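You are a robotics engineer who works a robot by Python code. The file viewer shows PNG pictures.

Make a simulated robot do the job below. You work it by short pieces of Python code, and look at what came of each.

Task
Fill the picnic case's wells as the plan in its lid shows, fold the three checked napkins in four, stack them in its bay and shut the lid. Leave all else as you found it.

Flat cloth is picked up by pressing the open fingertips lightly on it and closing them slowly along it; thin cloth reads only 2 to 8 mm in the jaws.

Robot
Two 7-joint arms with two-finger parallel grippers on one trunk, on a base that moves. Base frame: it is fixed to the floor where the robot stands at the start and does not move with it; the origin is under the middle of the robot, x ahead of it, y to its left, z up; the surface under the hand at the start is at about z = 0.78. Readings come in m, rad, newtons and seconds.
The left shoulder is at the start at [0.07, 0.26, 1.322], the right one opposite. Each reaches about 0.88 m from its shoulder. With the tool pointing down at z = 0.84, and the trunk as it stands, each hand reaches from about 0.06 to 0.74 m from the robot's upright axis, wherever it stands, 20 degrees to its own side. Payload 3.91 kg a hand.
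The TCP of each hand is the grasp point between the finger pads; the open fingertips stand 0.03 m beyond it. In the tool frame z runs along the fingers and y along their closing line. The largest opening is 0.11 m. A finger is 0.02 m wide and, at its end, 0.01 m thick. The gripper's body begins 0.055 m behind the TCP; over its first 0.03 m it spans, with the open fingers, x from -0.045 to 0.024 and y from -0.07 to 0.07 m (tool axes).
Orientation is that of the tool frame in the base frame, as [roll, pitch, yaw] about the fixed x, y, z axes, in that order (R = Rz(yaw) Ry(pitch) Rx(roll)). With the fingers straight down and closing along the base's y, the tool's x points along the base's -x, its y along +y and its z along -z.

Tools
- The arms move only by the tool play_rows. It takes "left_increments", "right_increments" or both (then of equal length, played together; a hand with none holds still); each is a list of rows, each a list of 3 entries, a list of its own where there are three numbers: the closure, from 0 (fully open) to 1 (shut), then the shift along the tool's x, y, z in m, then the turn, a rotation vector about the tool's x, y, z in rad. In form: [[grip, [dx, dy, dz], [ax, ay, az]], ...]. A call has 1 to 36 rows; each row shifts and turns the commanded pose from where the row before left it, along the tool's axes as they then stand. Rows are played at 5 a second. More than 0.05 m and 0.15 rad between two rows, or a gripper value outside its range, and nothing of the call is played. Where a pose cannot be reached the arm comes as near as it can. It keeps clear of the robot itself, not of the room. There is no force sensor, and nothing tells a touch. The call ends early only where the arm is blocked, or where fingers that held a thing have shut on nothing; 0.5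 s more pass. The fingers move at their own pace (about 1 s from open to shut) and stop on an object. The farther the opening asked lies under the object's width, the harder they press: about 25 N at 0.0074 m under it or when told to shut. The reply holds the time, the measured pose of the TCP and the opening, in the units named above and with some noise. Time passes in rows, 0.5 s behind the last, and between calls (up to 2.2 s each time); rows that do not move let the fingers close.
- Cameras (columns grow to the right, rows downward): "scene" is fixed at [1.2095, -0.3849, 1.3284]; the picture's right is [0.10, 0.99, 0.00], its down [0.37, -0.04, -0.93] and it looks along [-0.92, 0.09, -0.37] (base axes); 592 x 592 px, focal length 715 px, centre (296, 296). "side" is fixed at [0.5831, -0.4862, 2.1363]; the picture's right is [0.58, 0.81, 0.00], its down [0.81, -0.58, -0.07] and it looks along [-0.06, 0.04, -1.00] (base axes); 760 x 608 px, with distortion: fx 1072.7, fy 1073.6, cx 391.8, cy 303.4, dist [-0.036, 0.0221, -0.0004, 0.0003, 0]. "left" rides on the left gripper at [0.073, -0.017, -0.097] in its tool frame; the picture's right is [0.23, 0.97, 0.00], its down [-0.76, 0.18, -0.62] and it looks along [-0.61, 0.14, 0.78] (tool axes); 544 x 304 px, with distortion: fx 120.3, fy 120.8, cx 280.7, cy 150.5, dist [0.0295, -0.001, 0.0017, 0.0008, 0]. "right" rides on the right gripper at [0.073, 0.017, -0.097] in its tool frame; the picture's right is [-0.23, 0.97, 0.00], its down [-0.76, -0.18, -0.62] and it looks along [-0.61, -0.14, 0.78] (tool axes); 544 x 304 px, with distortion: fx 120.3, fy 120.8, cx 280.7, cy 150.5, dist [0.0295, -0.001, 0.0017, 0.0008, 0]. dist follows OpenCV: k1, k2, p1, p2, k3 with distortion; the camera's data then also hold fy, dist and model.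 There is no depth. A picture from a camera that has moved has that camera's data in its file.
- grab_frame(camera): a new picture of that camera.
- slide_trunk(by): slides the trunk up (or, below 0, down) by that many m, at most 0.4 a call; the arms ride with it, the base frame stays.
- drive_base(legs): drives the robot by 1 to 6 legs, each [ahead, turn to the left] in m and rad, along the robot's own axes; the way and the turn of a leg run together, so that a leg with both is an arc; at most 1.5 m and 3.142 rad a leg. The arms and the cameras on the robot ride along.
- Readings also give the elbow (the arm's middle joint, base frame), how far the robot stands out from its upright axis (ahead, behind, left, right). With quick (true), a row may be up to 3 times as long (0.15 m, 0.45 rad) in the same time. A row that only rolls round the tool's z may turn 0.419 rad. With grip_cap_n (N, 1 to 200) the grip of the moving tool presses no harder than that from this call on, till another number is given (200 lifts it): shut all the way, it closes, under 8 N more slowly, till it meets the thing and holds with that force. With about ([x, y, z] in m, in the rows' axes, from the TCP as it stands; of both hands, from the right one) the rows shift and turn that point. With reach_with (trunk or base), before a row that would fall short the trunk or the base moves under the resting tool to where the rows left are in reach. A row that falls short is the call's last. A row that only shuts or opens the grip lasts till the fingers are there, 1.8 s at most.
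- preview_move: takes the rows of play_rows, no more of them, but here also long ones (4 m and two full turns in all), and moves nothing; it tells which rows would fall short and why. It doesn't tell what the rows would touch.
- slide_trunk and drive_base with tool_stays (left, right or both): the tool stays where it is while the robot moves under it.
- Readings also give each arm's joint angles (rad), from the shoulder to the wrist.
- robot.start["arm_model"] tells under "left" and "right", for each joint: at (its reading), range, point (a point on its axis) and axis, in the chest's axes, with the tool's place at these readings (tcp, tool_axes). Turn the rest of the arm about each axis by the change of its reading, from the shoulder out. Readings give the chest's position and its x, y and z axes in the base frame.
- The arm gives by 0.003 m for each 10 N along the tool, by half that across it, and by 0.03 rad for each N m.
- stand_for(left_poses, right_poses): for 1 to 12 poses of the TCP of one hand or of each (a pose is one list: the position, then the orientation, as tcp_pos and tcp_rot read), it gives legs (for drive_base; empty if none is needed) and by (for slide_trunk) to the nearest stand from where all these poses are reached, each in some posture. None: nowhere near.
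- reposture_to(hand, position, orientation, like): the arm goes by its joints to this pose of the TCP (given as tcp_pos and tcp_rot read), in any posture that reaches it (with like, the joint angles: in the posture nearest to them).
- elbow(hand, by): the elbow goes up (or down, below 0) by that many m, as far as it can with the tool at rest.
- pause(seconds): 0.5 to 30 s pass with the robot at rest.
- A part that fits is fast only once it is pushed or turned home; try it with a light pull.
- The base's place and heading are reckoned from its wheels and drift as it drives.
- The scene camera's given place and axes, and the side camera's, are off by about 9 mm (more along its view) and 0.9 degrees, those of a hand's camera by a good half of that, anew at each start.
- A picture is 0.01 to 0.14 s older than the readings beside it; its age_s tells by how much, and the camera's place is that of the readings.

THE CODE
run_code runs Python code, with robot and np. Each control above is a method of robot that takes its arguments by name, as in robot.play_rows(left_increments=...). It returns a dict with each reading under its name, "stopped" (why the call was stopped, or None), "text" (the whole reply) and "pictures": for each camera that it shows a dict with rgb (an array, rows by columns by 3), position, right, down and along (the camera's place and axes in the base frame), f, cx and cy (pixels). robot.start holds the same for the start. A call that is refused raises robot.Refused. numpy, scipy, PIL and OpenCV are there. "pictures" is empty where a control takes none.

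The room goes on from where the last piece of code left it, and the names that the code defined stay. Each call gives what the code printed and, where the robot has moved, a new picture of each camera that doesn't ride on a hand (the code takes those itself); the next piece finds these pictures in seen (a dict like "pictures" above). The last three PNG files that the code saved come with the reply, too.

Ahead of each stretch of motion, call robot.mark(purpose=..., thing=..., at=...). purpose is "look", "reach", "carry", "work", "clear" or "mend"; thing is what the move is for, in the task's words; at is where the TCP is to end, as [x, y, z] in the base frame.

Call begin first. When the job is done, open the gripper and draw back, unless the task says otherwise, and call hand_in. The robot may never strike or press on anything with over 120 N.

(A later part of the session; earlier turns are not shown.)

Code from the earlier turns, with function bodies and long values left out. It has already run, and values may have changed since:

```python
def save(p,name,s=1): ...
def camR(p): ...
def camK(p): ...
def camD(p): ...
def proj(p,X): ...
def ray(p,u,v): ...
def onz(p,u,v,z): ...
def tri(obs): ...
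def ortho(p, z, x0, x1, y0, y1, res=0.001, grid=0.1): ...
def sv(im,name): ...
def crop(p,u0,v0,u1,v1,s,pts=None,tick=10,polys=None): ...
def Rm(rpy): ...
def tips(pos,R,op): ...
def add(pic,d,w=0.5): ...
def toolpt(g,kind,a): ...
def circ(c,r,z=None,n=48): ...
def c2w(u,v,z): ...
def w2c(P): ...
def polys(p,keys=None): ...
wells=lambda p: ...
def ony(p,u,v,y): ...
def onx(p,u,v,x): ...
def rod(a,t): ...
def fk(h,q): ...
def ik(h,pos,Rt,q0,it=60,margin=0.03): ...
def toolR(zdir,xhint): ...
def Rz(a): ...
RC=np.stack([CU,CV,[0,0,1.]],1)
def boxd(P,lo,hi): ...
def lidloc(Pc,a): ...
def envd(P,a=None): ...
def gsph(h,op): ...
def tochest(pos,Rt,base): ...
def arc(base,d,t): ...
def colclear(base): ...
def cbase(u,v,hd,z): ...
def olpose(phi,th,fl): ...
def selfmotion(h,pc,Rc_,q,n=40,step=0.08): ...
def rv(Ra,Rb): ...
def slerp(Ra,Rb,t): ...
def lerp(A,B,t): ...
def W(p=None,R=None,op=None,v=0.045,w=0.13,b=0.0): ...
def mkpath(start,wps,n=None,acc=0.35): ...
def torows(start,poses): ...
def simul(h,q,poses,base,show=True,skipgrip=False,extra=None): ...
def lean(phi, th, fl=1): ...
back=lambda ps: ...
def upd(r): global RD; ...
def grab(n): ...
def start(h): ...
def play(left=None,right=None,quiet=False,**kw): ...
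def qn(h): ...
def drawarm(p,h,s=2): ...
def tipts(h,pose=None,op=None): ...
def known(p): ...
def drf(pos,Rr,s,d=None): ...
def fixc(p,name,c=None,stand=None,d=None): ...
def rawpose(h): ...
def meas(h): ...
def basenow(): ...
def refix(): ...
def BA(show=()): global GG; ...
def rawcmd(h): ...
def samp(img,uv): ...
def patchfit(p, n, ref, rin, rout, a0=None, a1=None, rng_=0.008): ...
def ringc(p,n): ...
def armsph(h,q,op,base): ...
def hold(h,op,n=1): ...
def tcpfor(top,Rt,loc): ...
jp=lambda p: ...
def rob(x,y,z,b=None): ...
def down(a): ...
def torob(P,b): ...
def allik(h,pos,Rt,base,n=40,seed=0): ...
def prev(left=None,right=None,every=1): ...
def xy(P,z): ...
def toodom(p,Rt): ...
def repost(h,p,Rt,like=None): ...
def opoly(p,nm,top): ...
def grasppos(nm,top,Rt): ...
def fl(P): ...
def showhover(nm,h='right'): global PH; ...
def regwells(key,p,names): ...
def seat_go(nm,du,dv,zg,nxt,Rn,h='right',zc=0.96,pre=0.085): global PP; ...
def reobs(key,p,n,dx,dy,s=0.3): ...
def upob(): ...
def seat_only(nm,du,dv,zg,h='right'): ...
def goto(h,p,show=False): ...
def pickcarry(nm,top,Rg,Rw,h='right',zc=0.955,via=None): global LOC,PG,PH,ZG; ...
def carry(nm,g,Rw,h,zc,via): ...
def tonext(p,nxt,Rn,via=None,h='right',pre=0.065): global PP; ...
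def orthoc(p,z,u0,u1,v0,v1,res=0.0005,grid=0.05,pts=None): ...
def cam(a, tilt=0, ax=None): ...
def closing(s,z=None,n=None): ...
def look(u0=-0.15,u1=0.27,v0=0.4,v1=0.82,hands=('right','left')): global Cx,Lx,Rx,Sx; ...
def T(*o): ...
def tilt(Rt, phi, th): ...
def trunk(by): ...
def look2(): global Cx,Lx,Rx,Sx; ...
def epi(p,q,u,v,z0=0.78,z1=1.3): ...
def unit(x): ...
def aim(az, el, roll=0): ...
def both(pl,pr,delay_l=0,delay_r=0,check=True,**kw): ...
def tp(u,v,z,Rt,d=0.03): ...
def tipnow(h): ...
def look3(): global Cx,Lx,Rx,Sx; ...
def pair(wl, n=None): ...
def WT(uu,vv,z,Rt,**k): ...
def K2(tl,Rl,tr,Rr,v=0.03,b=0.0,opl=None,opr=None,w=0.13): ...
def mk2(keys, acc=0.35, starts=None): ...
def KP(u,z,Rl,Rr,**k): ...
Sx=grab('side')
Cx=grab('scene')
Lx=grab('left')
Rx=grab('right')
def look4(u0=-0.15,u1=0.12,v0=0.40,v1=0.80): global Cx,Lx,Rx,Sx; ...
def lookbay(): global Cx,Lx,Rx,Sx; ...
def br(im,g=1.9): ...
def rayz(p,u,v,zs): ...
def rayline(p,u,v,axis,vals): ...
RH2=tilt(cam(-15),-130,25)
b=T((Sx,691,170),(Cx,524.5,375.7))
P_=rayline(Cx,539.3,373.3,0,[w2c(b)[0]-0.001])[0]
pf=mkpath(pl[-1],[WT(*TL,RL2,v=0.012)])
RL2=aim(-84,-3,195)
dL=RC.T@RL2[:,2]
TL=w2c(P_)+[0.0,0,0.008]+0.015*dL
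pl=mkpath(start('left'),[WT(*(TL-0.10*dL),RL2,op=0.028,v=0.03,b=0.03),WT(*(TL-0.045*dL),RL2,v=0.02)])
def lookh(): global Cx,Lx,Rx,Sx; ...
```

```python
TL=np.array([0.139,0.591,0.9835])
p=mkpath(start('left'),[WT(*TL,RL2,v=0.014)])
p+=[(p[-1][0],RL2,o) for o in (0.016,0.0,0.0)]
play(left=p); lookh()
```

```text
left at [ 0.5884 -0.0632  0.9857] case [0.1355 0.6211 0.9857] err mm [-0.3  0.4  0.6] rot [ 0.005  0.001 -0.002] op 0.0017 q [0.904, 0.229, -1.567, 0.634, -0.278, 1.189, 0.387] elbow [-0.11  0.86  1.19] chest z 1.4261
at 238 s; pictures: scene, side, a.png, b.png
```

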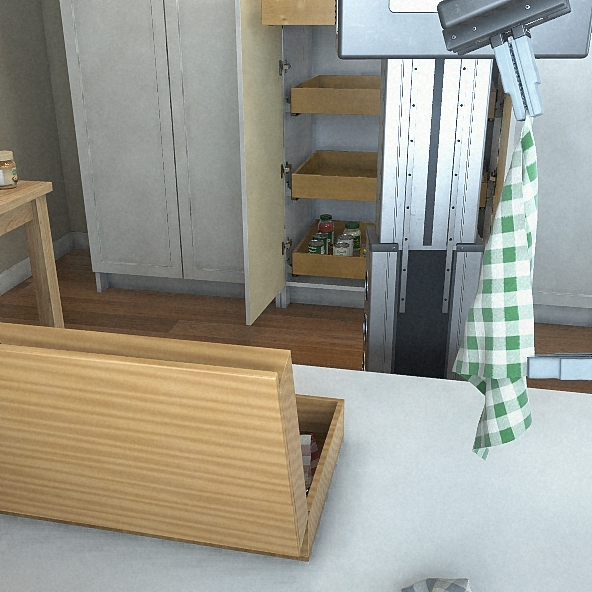

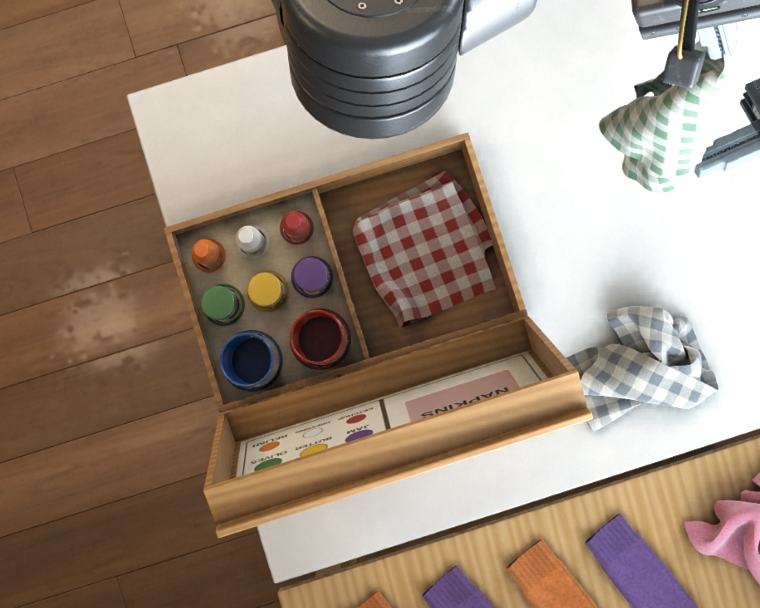

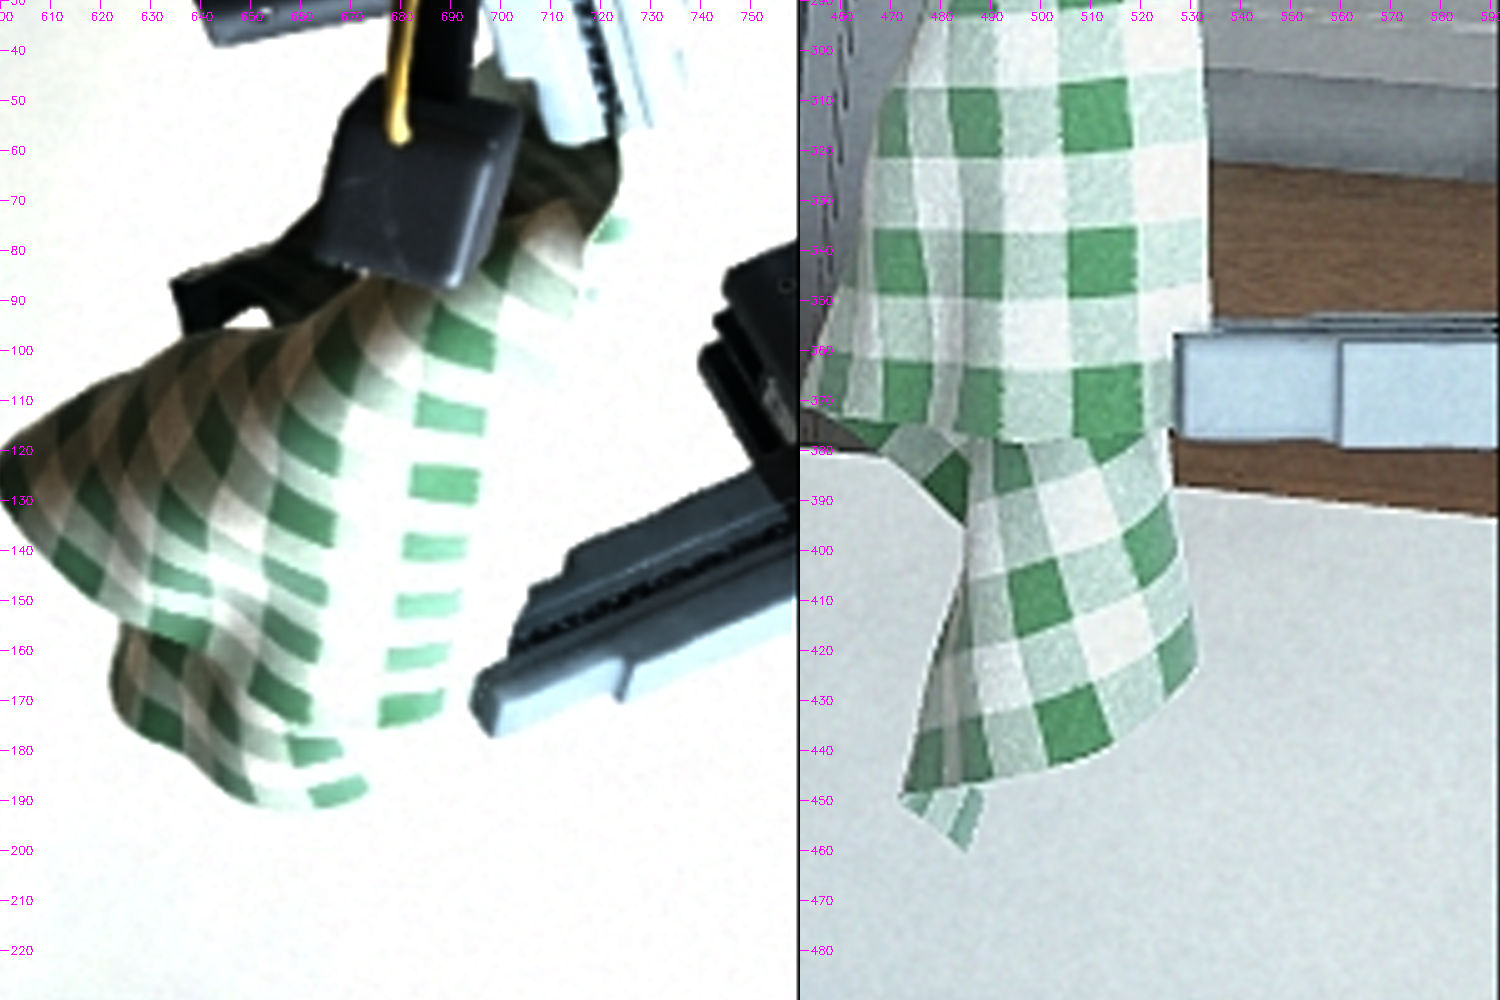

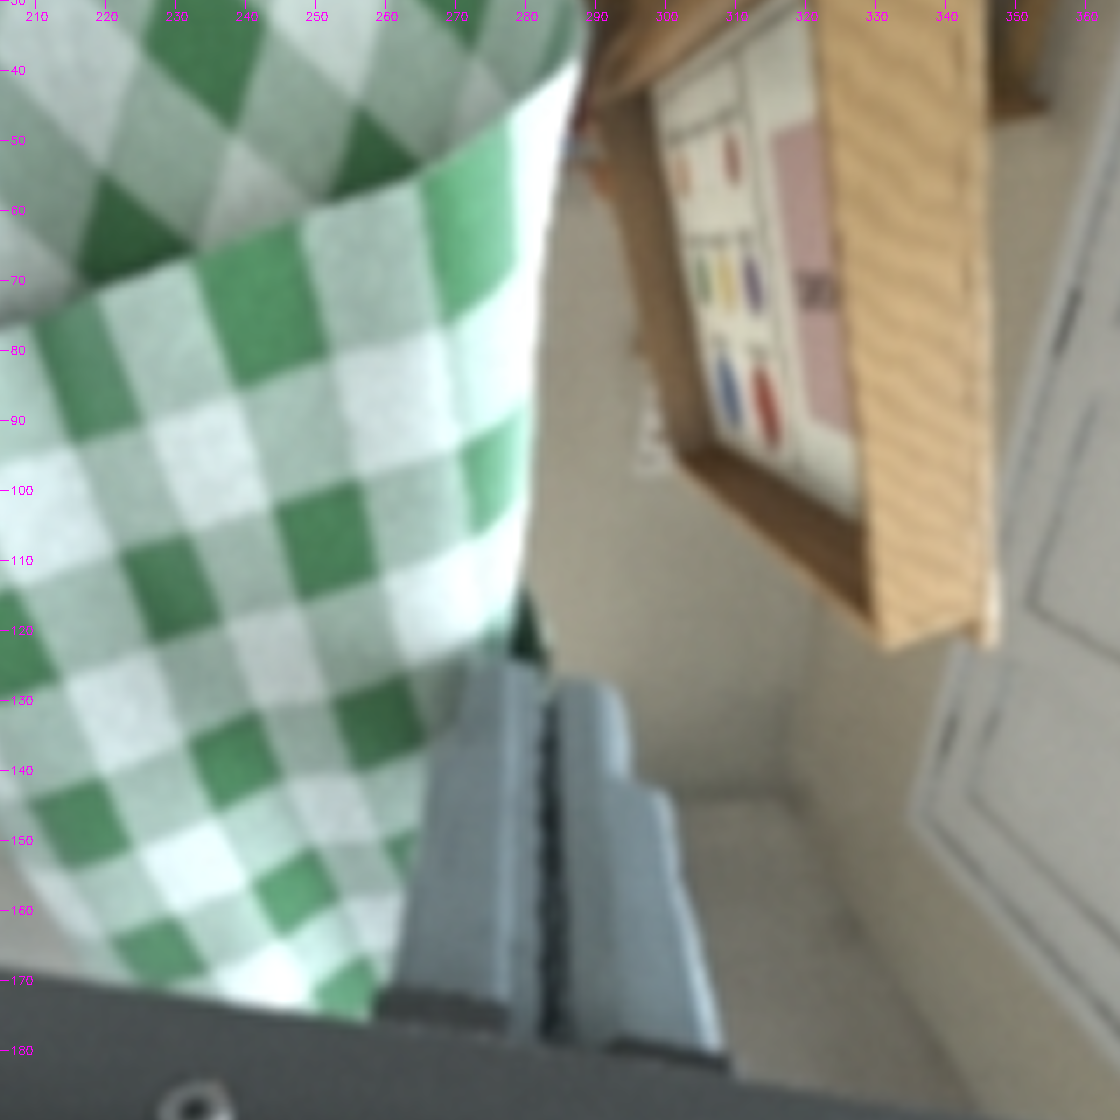

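```python
RLs=tilt(cam(90),90,14); RRs=tilt(cam(90),-90,20)
vl,vr=0.729,0.467
RRm=slerp(RH2,RRs,0.55); RLm=slerp(RL2,RLs,0.45)
pl,pr=mk2([K2((0.155,0.685,1.03),RLm,(0.115,0.515,1.165),RRm,v=0.03,b=0.04),K2((0.16,vl-0.003,1.095),RLs,(0.16,vr+0.003,1.095),RRs,v=0.025)])
d=[np.linalg.norm((a[0]+0.03*a[1][:,2])-(b[0]+0.03*b[1][:,2])) for a,b in zip(pl,pr)]; print(np.round(d,3))
robot.mark(purpose='work',thing='green checked napkin',at=fl(pl[-1][0]))
both(pl,pr); look3()
```

```text
[0.239 0.232 0.224 0.217 0.213 0.211 0.211 0.214 0.216 0.218 0.219 0.222 0.228 0.236 0.245 0.253 0.256]
left n=17 maxerr 0.0002 dq 0.09 lid 0.242 case 0.248 table 0.114 arm 0.158 jm 0.34
right n=17 maxerr 0.0002 dq 0.17 lid 0.139 case 0.264 table 0.312 arm 0.228 jm 0.32
left at [0.6469 0.0361 1.1251] case [0.1602 0.7336 1.1251] err mm [0.3 0.3 1. ] rot [0.001 0.003 0.005] op 0.0017 q [1.655, 0.302, -1.927, 1.246, -1.103, 0.349, 0.808] elbow [-0.05  0.9   1.44] chest z 1.425
right at [ 0.5621 -0.2251  1.1244] case [0.1609 0.4591 1.1244] err mm [ 0.6 -0.9  1.2] rot [0.001 0.005 0.002] op 0.0017 q [1.733, 0.452, -2.058, 1.679, -0.791, 0.152, -1.689] elbow [0.07 0.16 1.47] chest z 1.425
at 242 s; pictures: scene, side, a.png, b.png
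```

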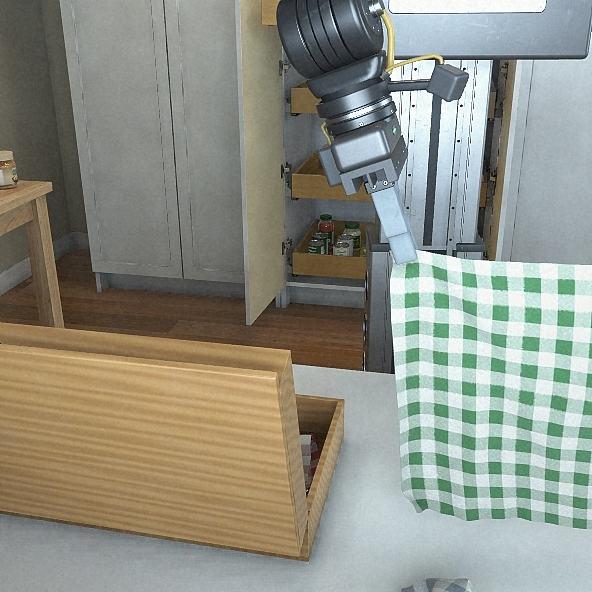

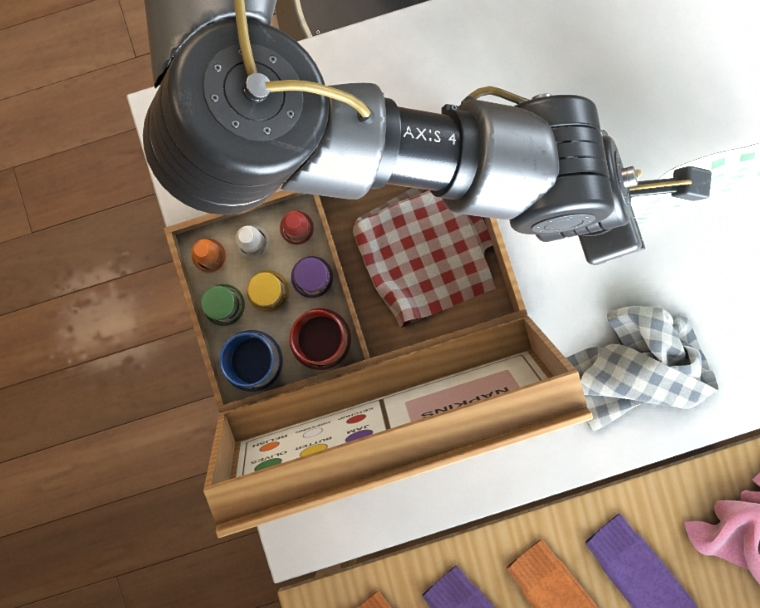

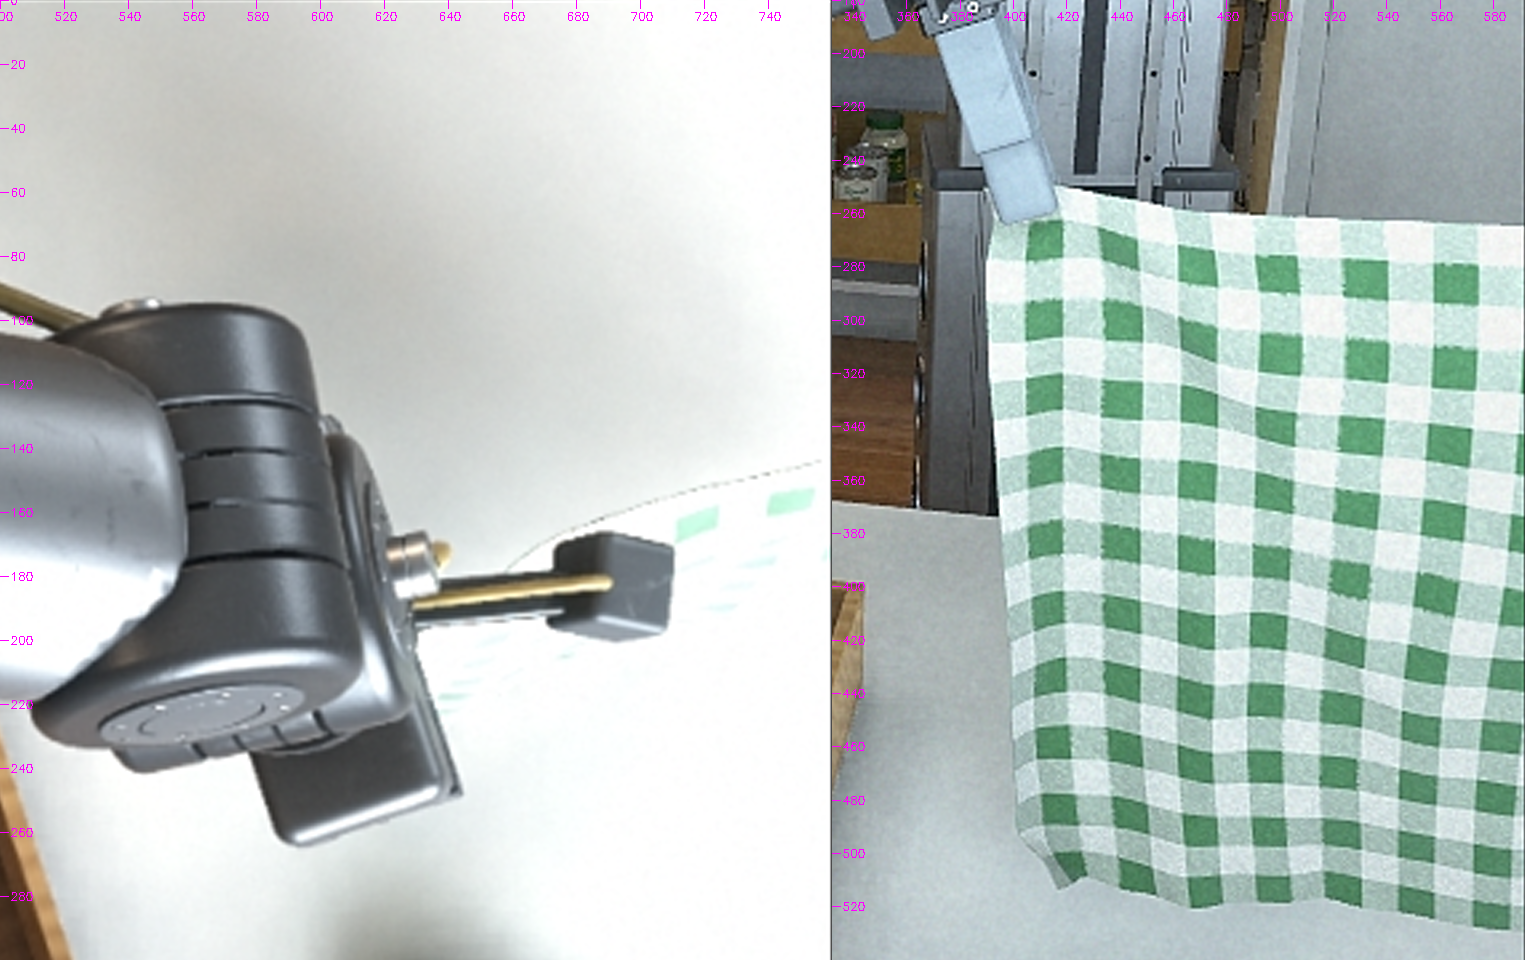

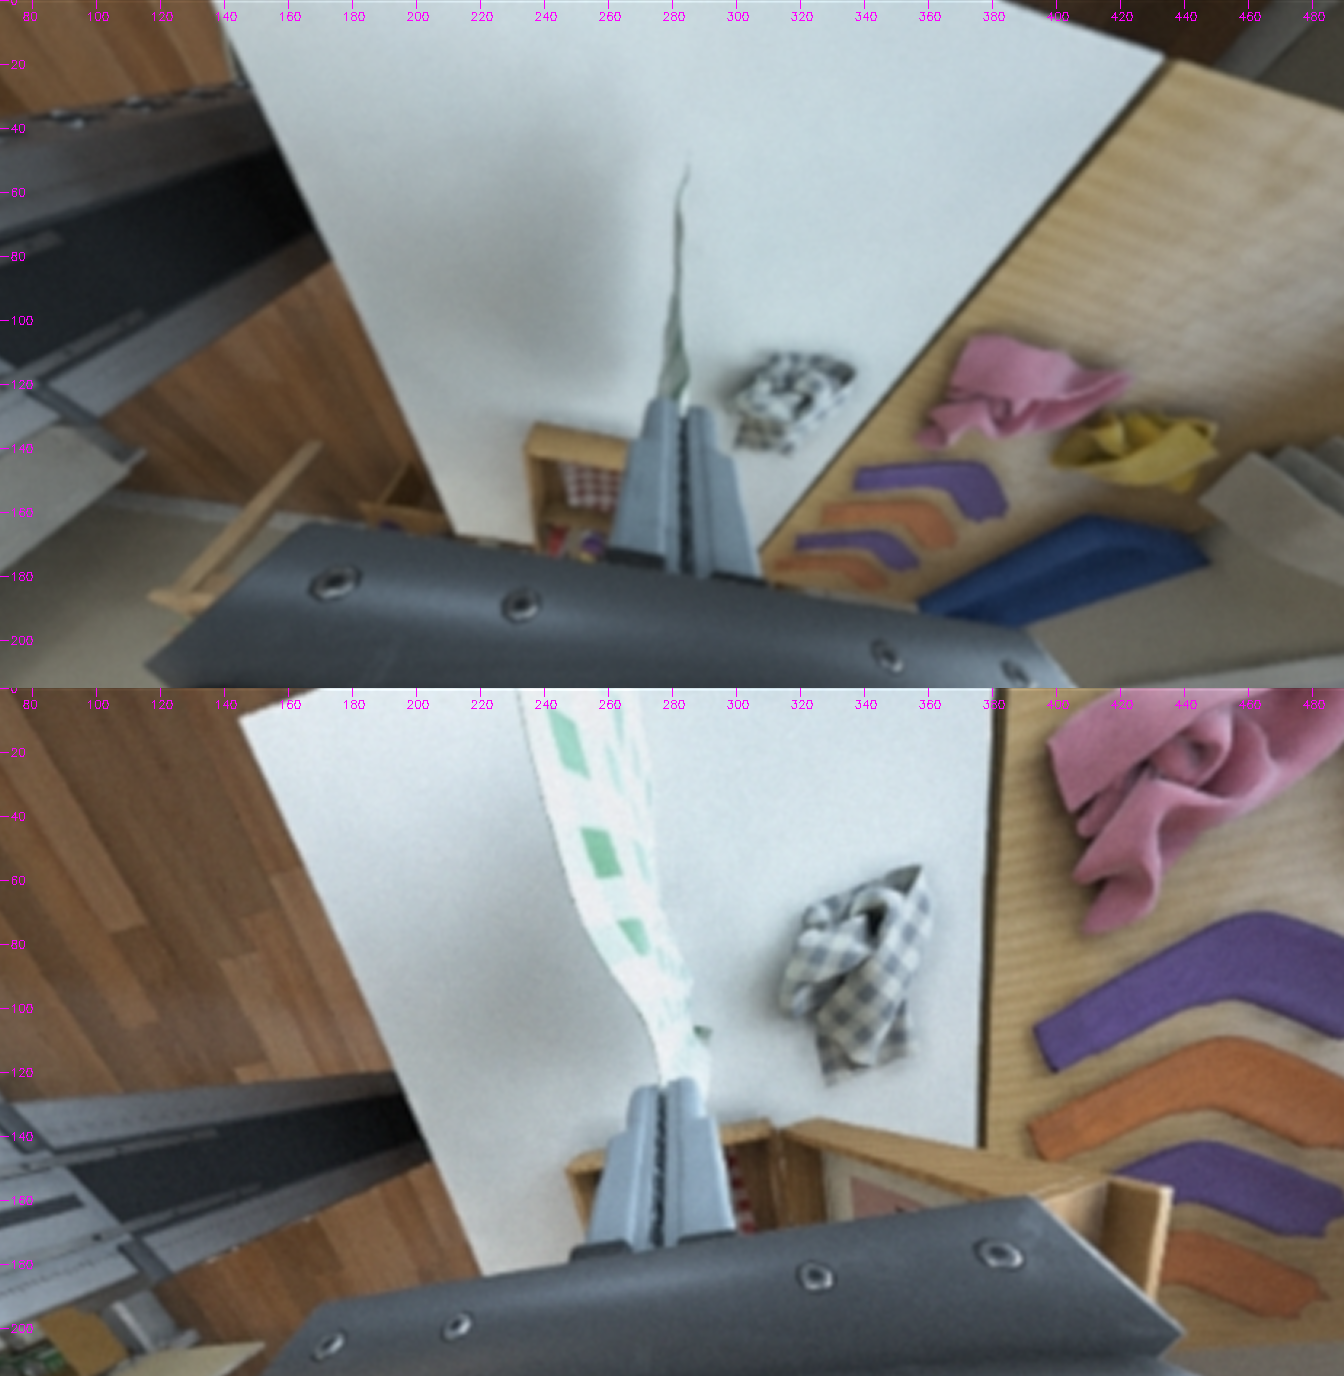

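```python
vl,vr=0.731,0.466
def KK(u,z,fw=0,**k):
    return K2((u,vl,z),tilt(RLs,0,fw),(u,vr,z),tilt(RRs,0,fw),**k)
keys=[KK(0.115,1.038,-3,v=0.025,b=0.03),KK(0.015,0.988,-8,v=0.022,b=0.03),KK(-0.075,0.945,-10,v=0.02)]
pl,pr=mk2(keys); print(len(pl))
robot.mark(purpose='work',thing='green checked napkin',at=fl(pl[-1][0]))
both(pl,pr); look4(-0.15,0.18,0.40,0.80)
```

```text
14
left n=14 maxerr 0.0000 dq 0.09 lid 0.362 case 0.358 table 0.162 arm 0.320 jm 0.39
right n=14 maxerr 0.0000 dq 0.09 lid 0.137 case 0.142 table 0.161 arm 0.222 jm 0.30
left at [0.4203 0.116  0.975 ] case [-0.08    0.7391  0.975 ] err mm [0.3 0.8 1.3] rot [ 0.001 -0.003  0.001] op 0.0017 q [1.29, 0.702, -2.037, 2.117, -0.752, -0.539, 0.953] elbow [-0.15  1.02  1.33] chest z 1.4257
right at [ 0.3324 -0.1539  0.974 ] case [-0.0796  0.4553  0.974 ] err mm [ 0.2 -0.5  1.2] rot [0.003 0.002 0.002] op 0.0017 q [1.288, 0.328, -2.19, 2.217, -0.733, -0.899, -1.431] elbow [0.06 0.21 1.31] chest z 1.4257
at 245 s; pictures: scene, side, a.png, b.png
```

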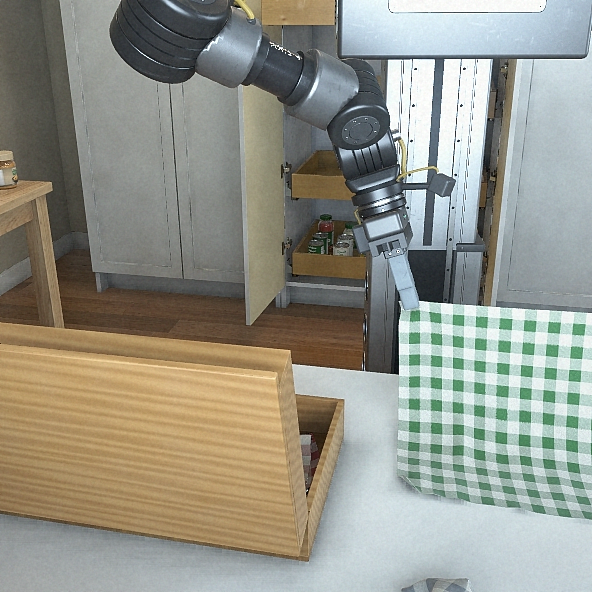

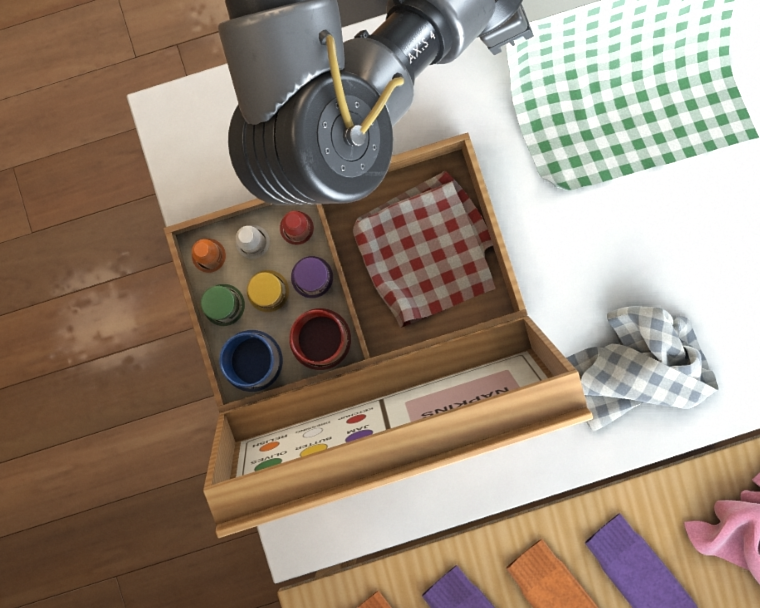

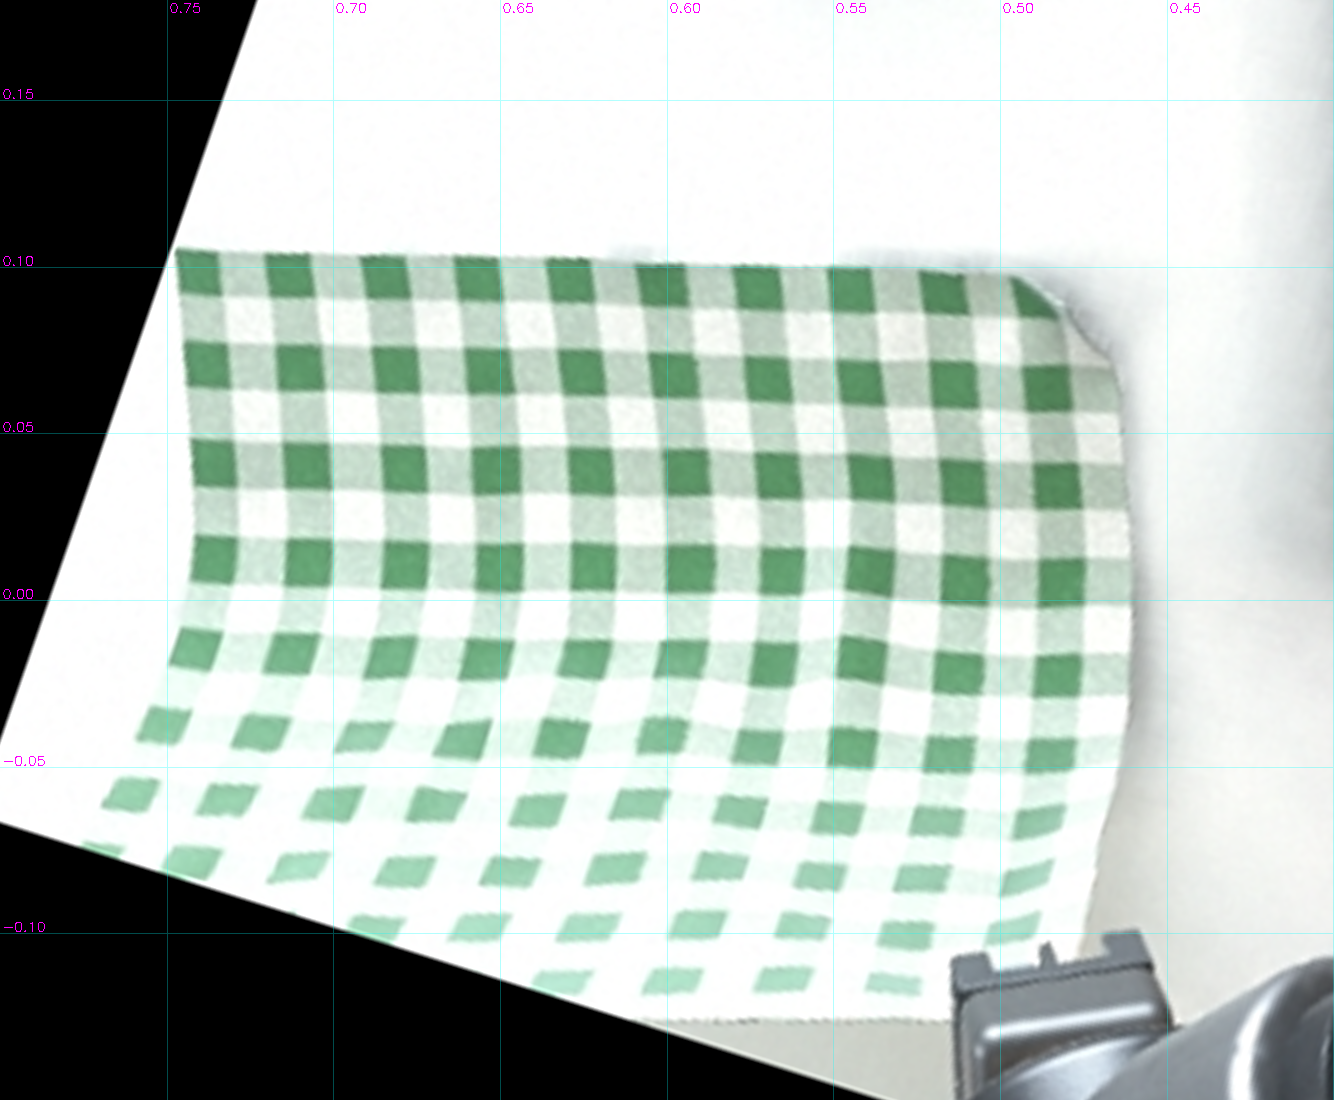

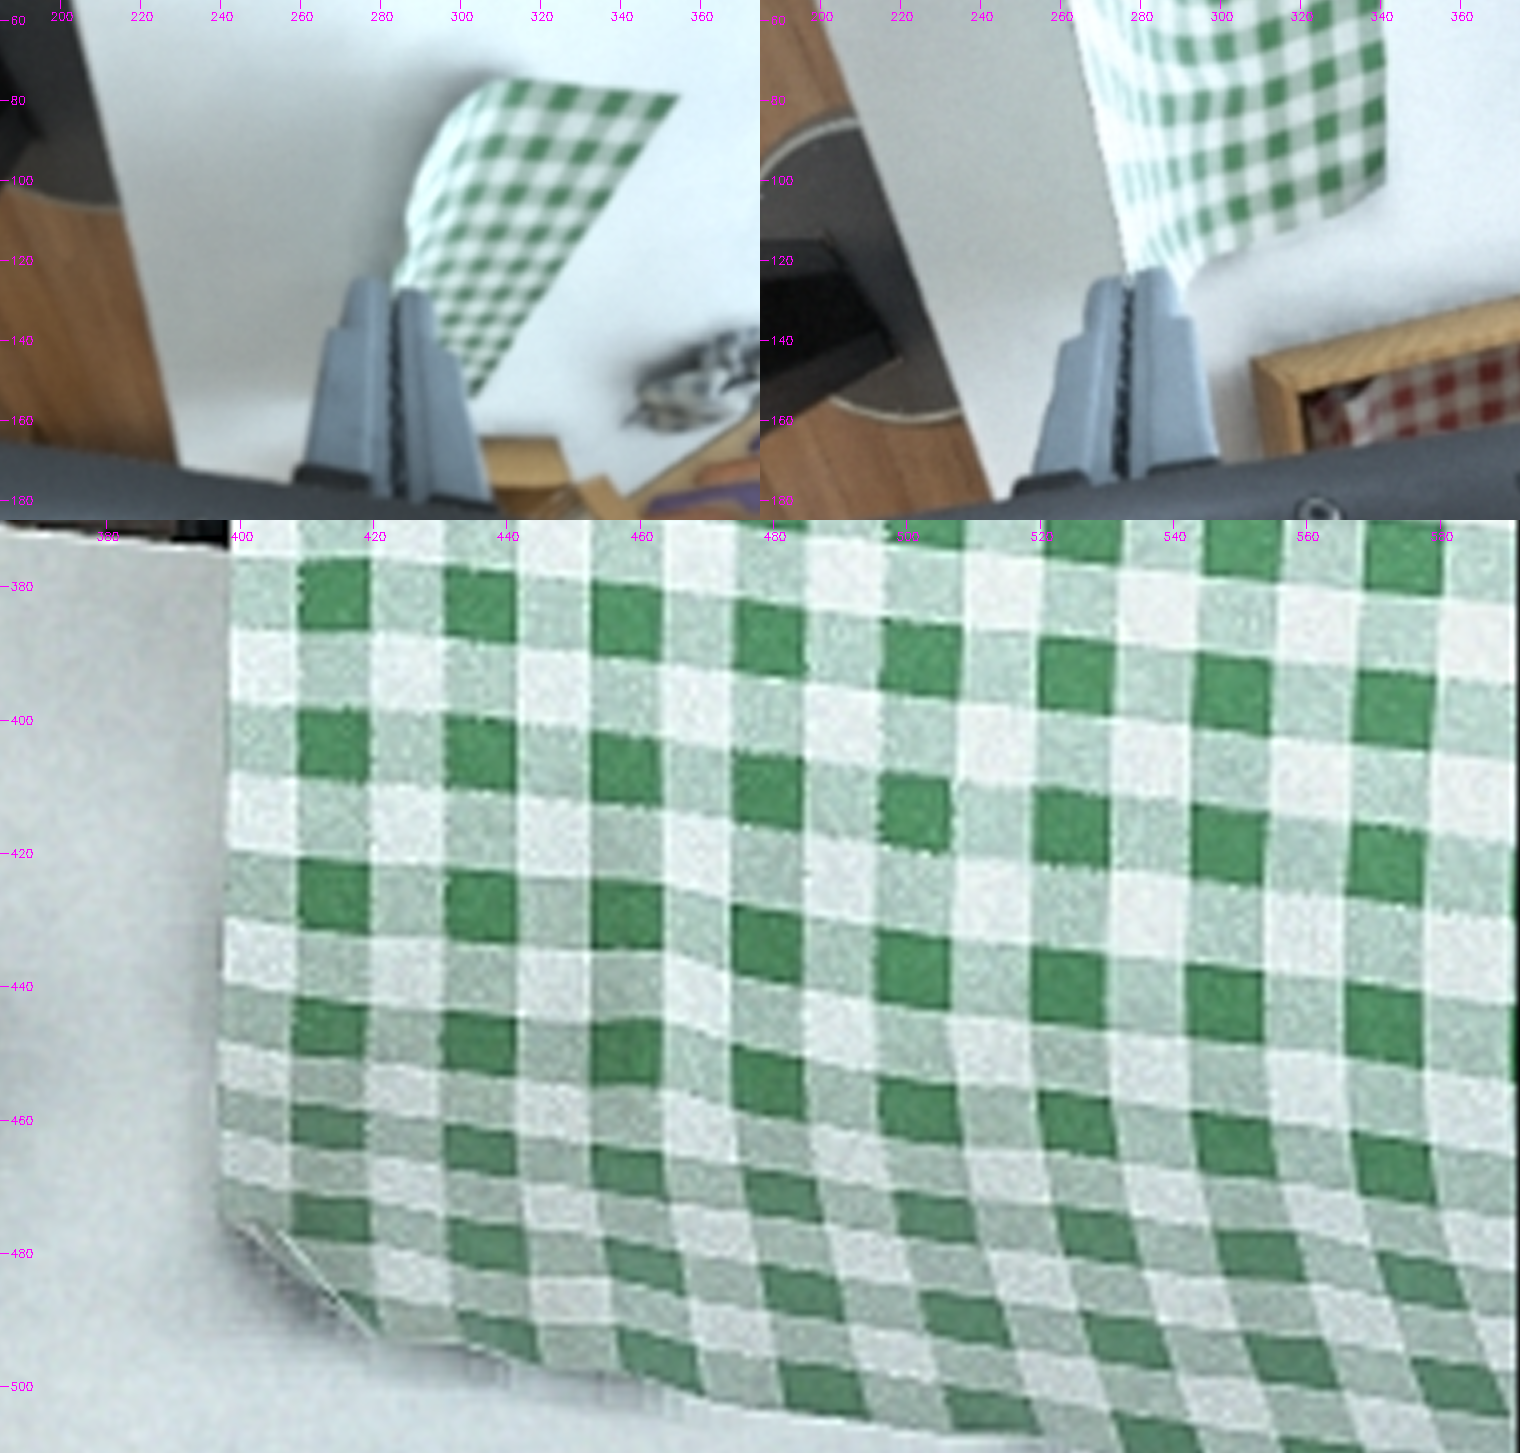

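```python
def KK(u,z,fw=0,du=0.003,**k):
    return K2((u+du,vl+0.002,z),tilt(RLs,0,fw),(u-du,vr+0.002,z),tilt(RRs,0,fw),**k)
for fw in (10,20,30):
    keys=[KK(-0.04,0.912,-4,v=0.02,b=0.02),KK(0.025,0.895,fw*0.4,v=0.02,b=0.03),KK(0.072,0.85,fw*0.8,v=0.018,b=0.02),KK(0.09,0.805,fw,v=0.014)]
    pl,pr=mk2(keys)
    print(fw,len(pl),np.round(simul('left',qn('left'),pl,basenow(),show=False),2),np.round(simul('right',qn('right'),pr,basenow(),show=False),2),prev(left=pl,right=pr))
sv(np.hstack([crop(Cx,385,455,445,505,12,tick=10)[:600],crop(Sx,525,150,585,200,12,tick=10)]),'c.png')
```

```text
left n=14 maxerr 0.0002 dq 0.18 lid 0.345 case 0.325 table 0.022 arm 0.185 jm 0.22
right n=14 maxerr 0.0000 dq 0.11 lid 0.075 case 0.030 table 0.021 arm 0.105 jm 0.35
10 14 [ 1.08 -0.03 -2.34  0.38 -0.78  0.69  0.61] [ 1.13  0.25 -2.16  1.11 -0.52  0.2  -1.96] every row is in reach
left n=15 maxerr 0.0369 dq 0.25 lid 0.339 case 0.319 table 0.036 arm 0.191 jm 0.03
right n=15 maxerr 0.0001 dq 0.13 lid 0.056 case 0.026 table 0.020 arm 0.068 jm 0.35
20 15 [ 1.14 -0.03 -2.54  0.5  -0.59  0.89  0.91] [ 1.11  0.16 -2.2   0.86 -0.59  0.52 -1.97] left hand would fall short: row 13, 14, 15 (row 13: joint 3 at its end (1 is at the shoulder); short by 0.005 m and 0.0 rad; the last pose is in reach with the trunk moved by -0.15 m; with reach_with the robot looks for a place from which the rows are in reach)
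left n=15 maxerr 0.0825 dq 0.32 lid 0.329 case 0.294 table 0.058 arm 0.199 jm 0.03
right n=15 maxerr 0.0002 dq 0.20 lid 0.039 case 0.021 table 0.019 arm 0.034 jm 0.16
30 15 [ 1.18 -0.   -2.54  0.6  -0.51  0.99  1.07] [ 1.03 -0.01 -2.4   0.42 -0.57  0.99 -1.93] left hand would fall short: row 11, 12, 13, 14, 15 (row 11: joint 3 at its end (1 is at the shoulder); short by 0.006 m and 0.017 rad; the last pose is in reach with the trunk moved by -0.2 m; with reach_with the robot looks for a place from which the rows are in reach)
at 246 s; pictures: scene, side, c.png
```

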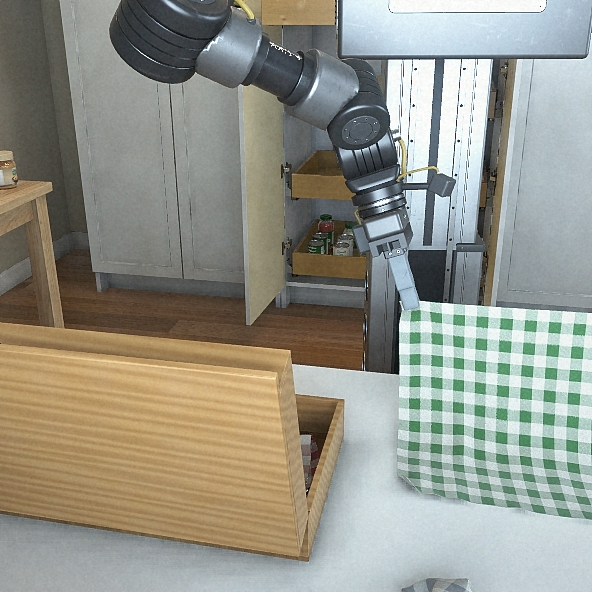

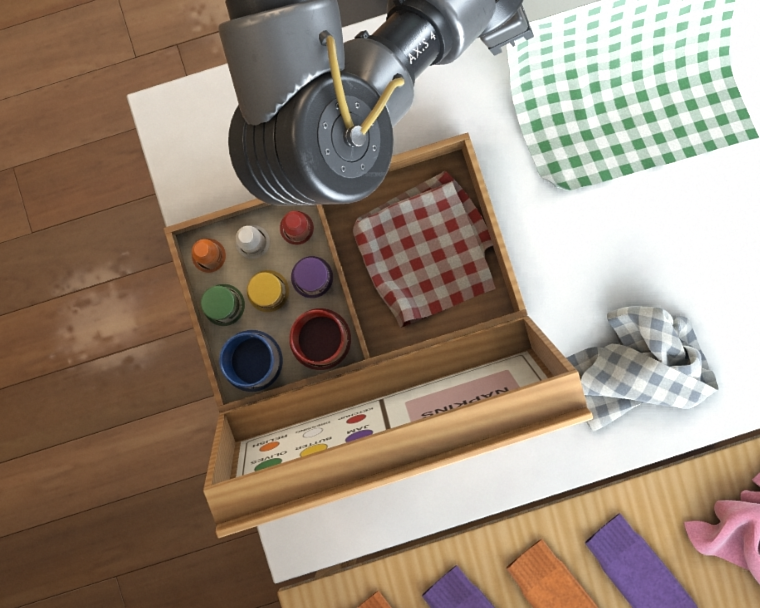

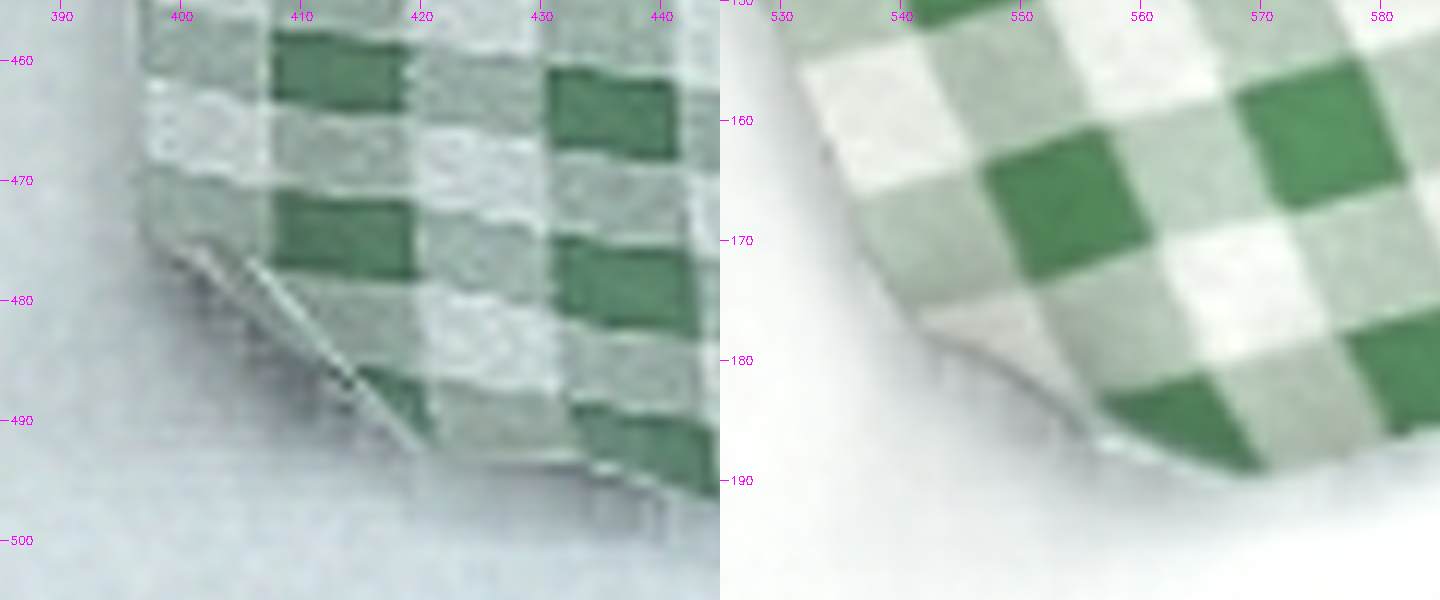

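```python
def KK(u,z,fl_=0,fr=0,du=0.003,**k):
    return K2((u+du,vl+0.002,z),tilt(RLs,0,fl_),(u-du,vr+0.002,z),tilt(RRs,0,fr),**k)
keys=[KK(-0.04,0.910,-4,-4,v=0.02,b=0.02),KK(0.022,0.893,0,4,v=0.02,b=0.03),KK(0.066,0.853,4,12,v=0.018,b=0.015),KK(0.078,0.828,5,14,v=0.014)]
pl,pr=mk2(keys)
robot.mark(purpose='work',thing='green checked napkin',at=fl(tp(0.095,0.733,0.80,RLs)))
both(pl,pr); look4(-0.12,0.18,0.40,0.80)
```

```text
left n=13 maxerr 0.0001 dq 0.11 lid 0.356 case 0.331 table 0.045 arm 0.211 jm 0.46
right n=13 maxerr 0.0000 dq 0.11 lid 0.086 case 0.051 table 0.044 arm 0.110 jm 0.35
left at [0.577  0.0665 0.8577] case [0.0844 0.7409 0.8577] err mm [1.  0.3 0.7] rot [ 0.    -0.002  0.006] op 0.0017 q [1.175, 0.211, -2.072, 0.908, -0.806, 0.269, 0.63] elbow [-0.07  0.86  1.27] chest z 1.4249
right at [ 0.4873 -0.2016  0.8568] case [0.0824 0.4581 0.8568] err mm [0.7 0.2 1.4] rot [-0.     0.002  0.001] op 0.0017 q [1.18, 0.281, -2.147, 1.187, -0.572, 0.237, -1.92] elbow [0.05 0.22 1.27] chest z 1.4249
at 249 s; pictures: scene, side, a.png, b.png
```

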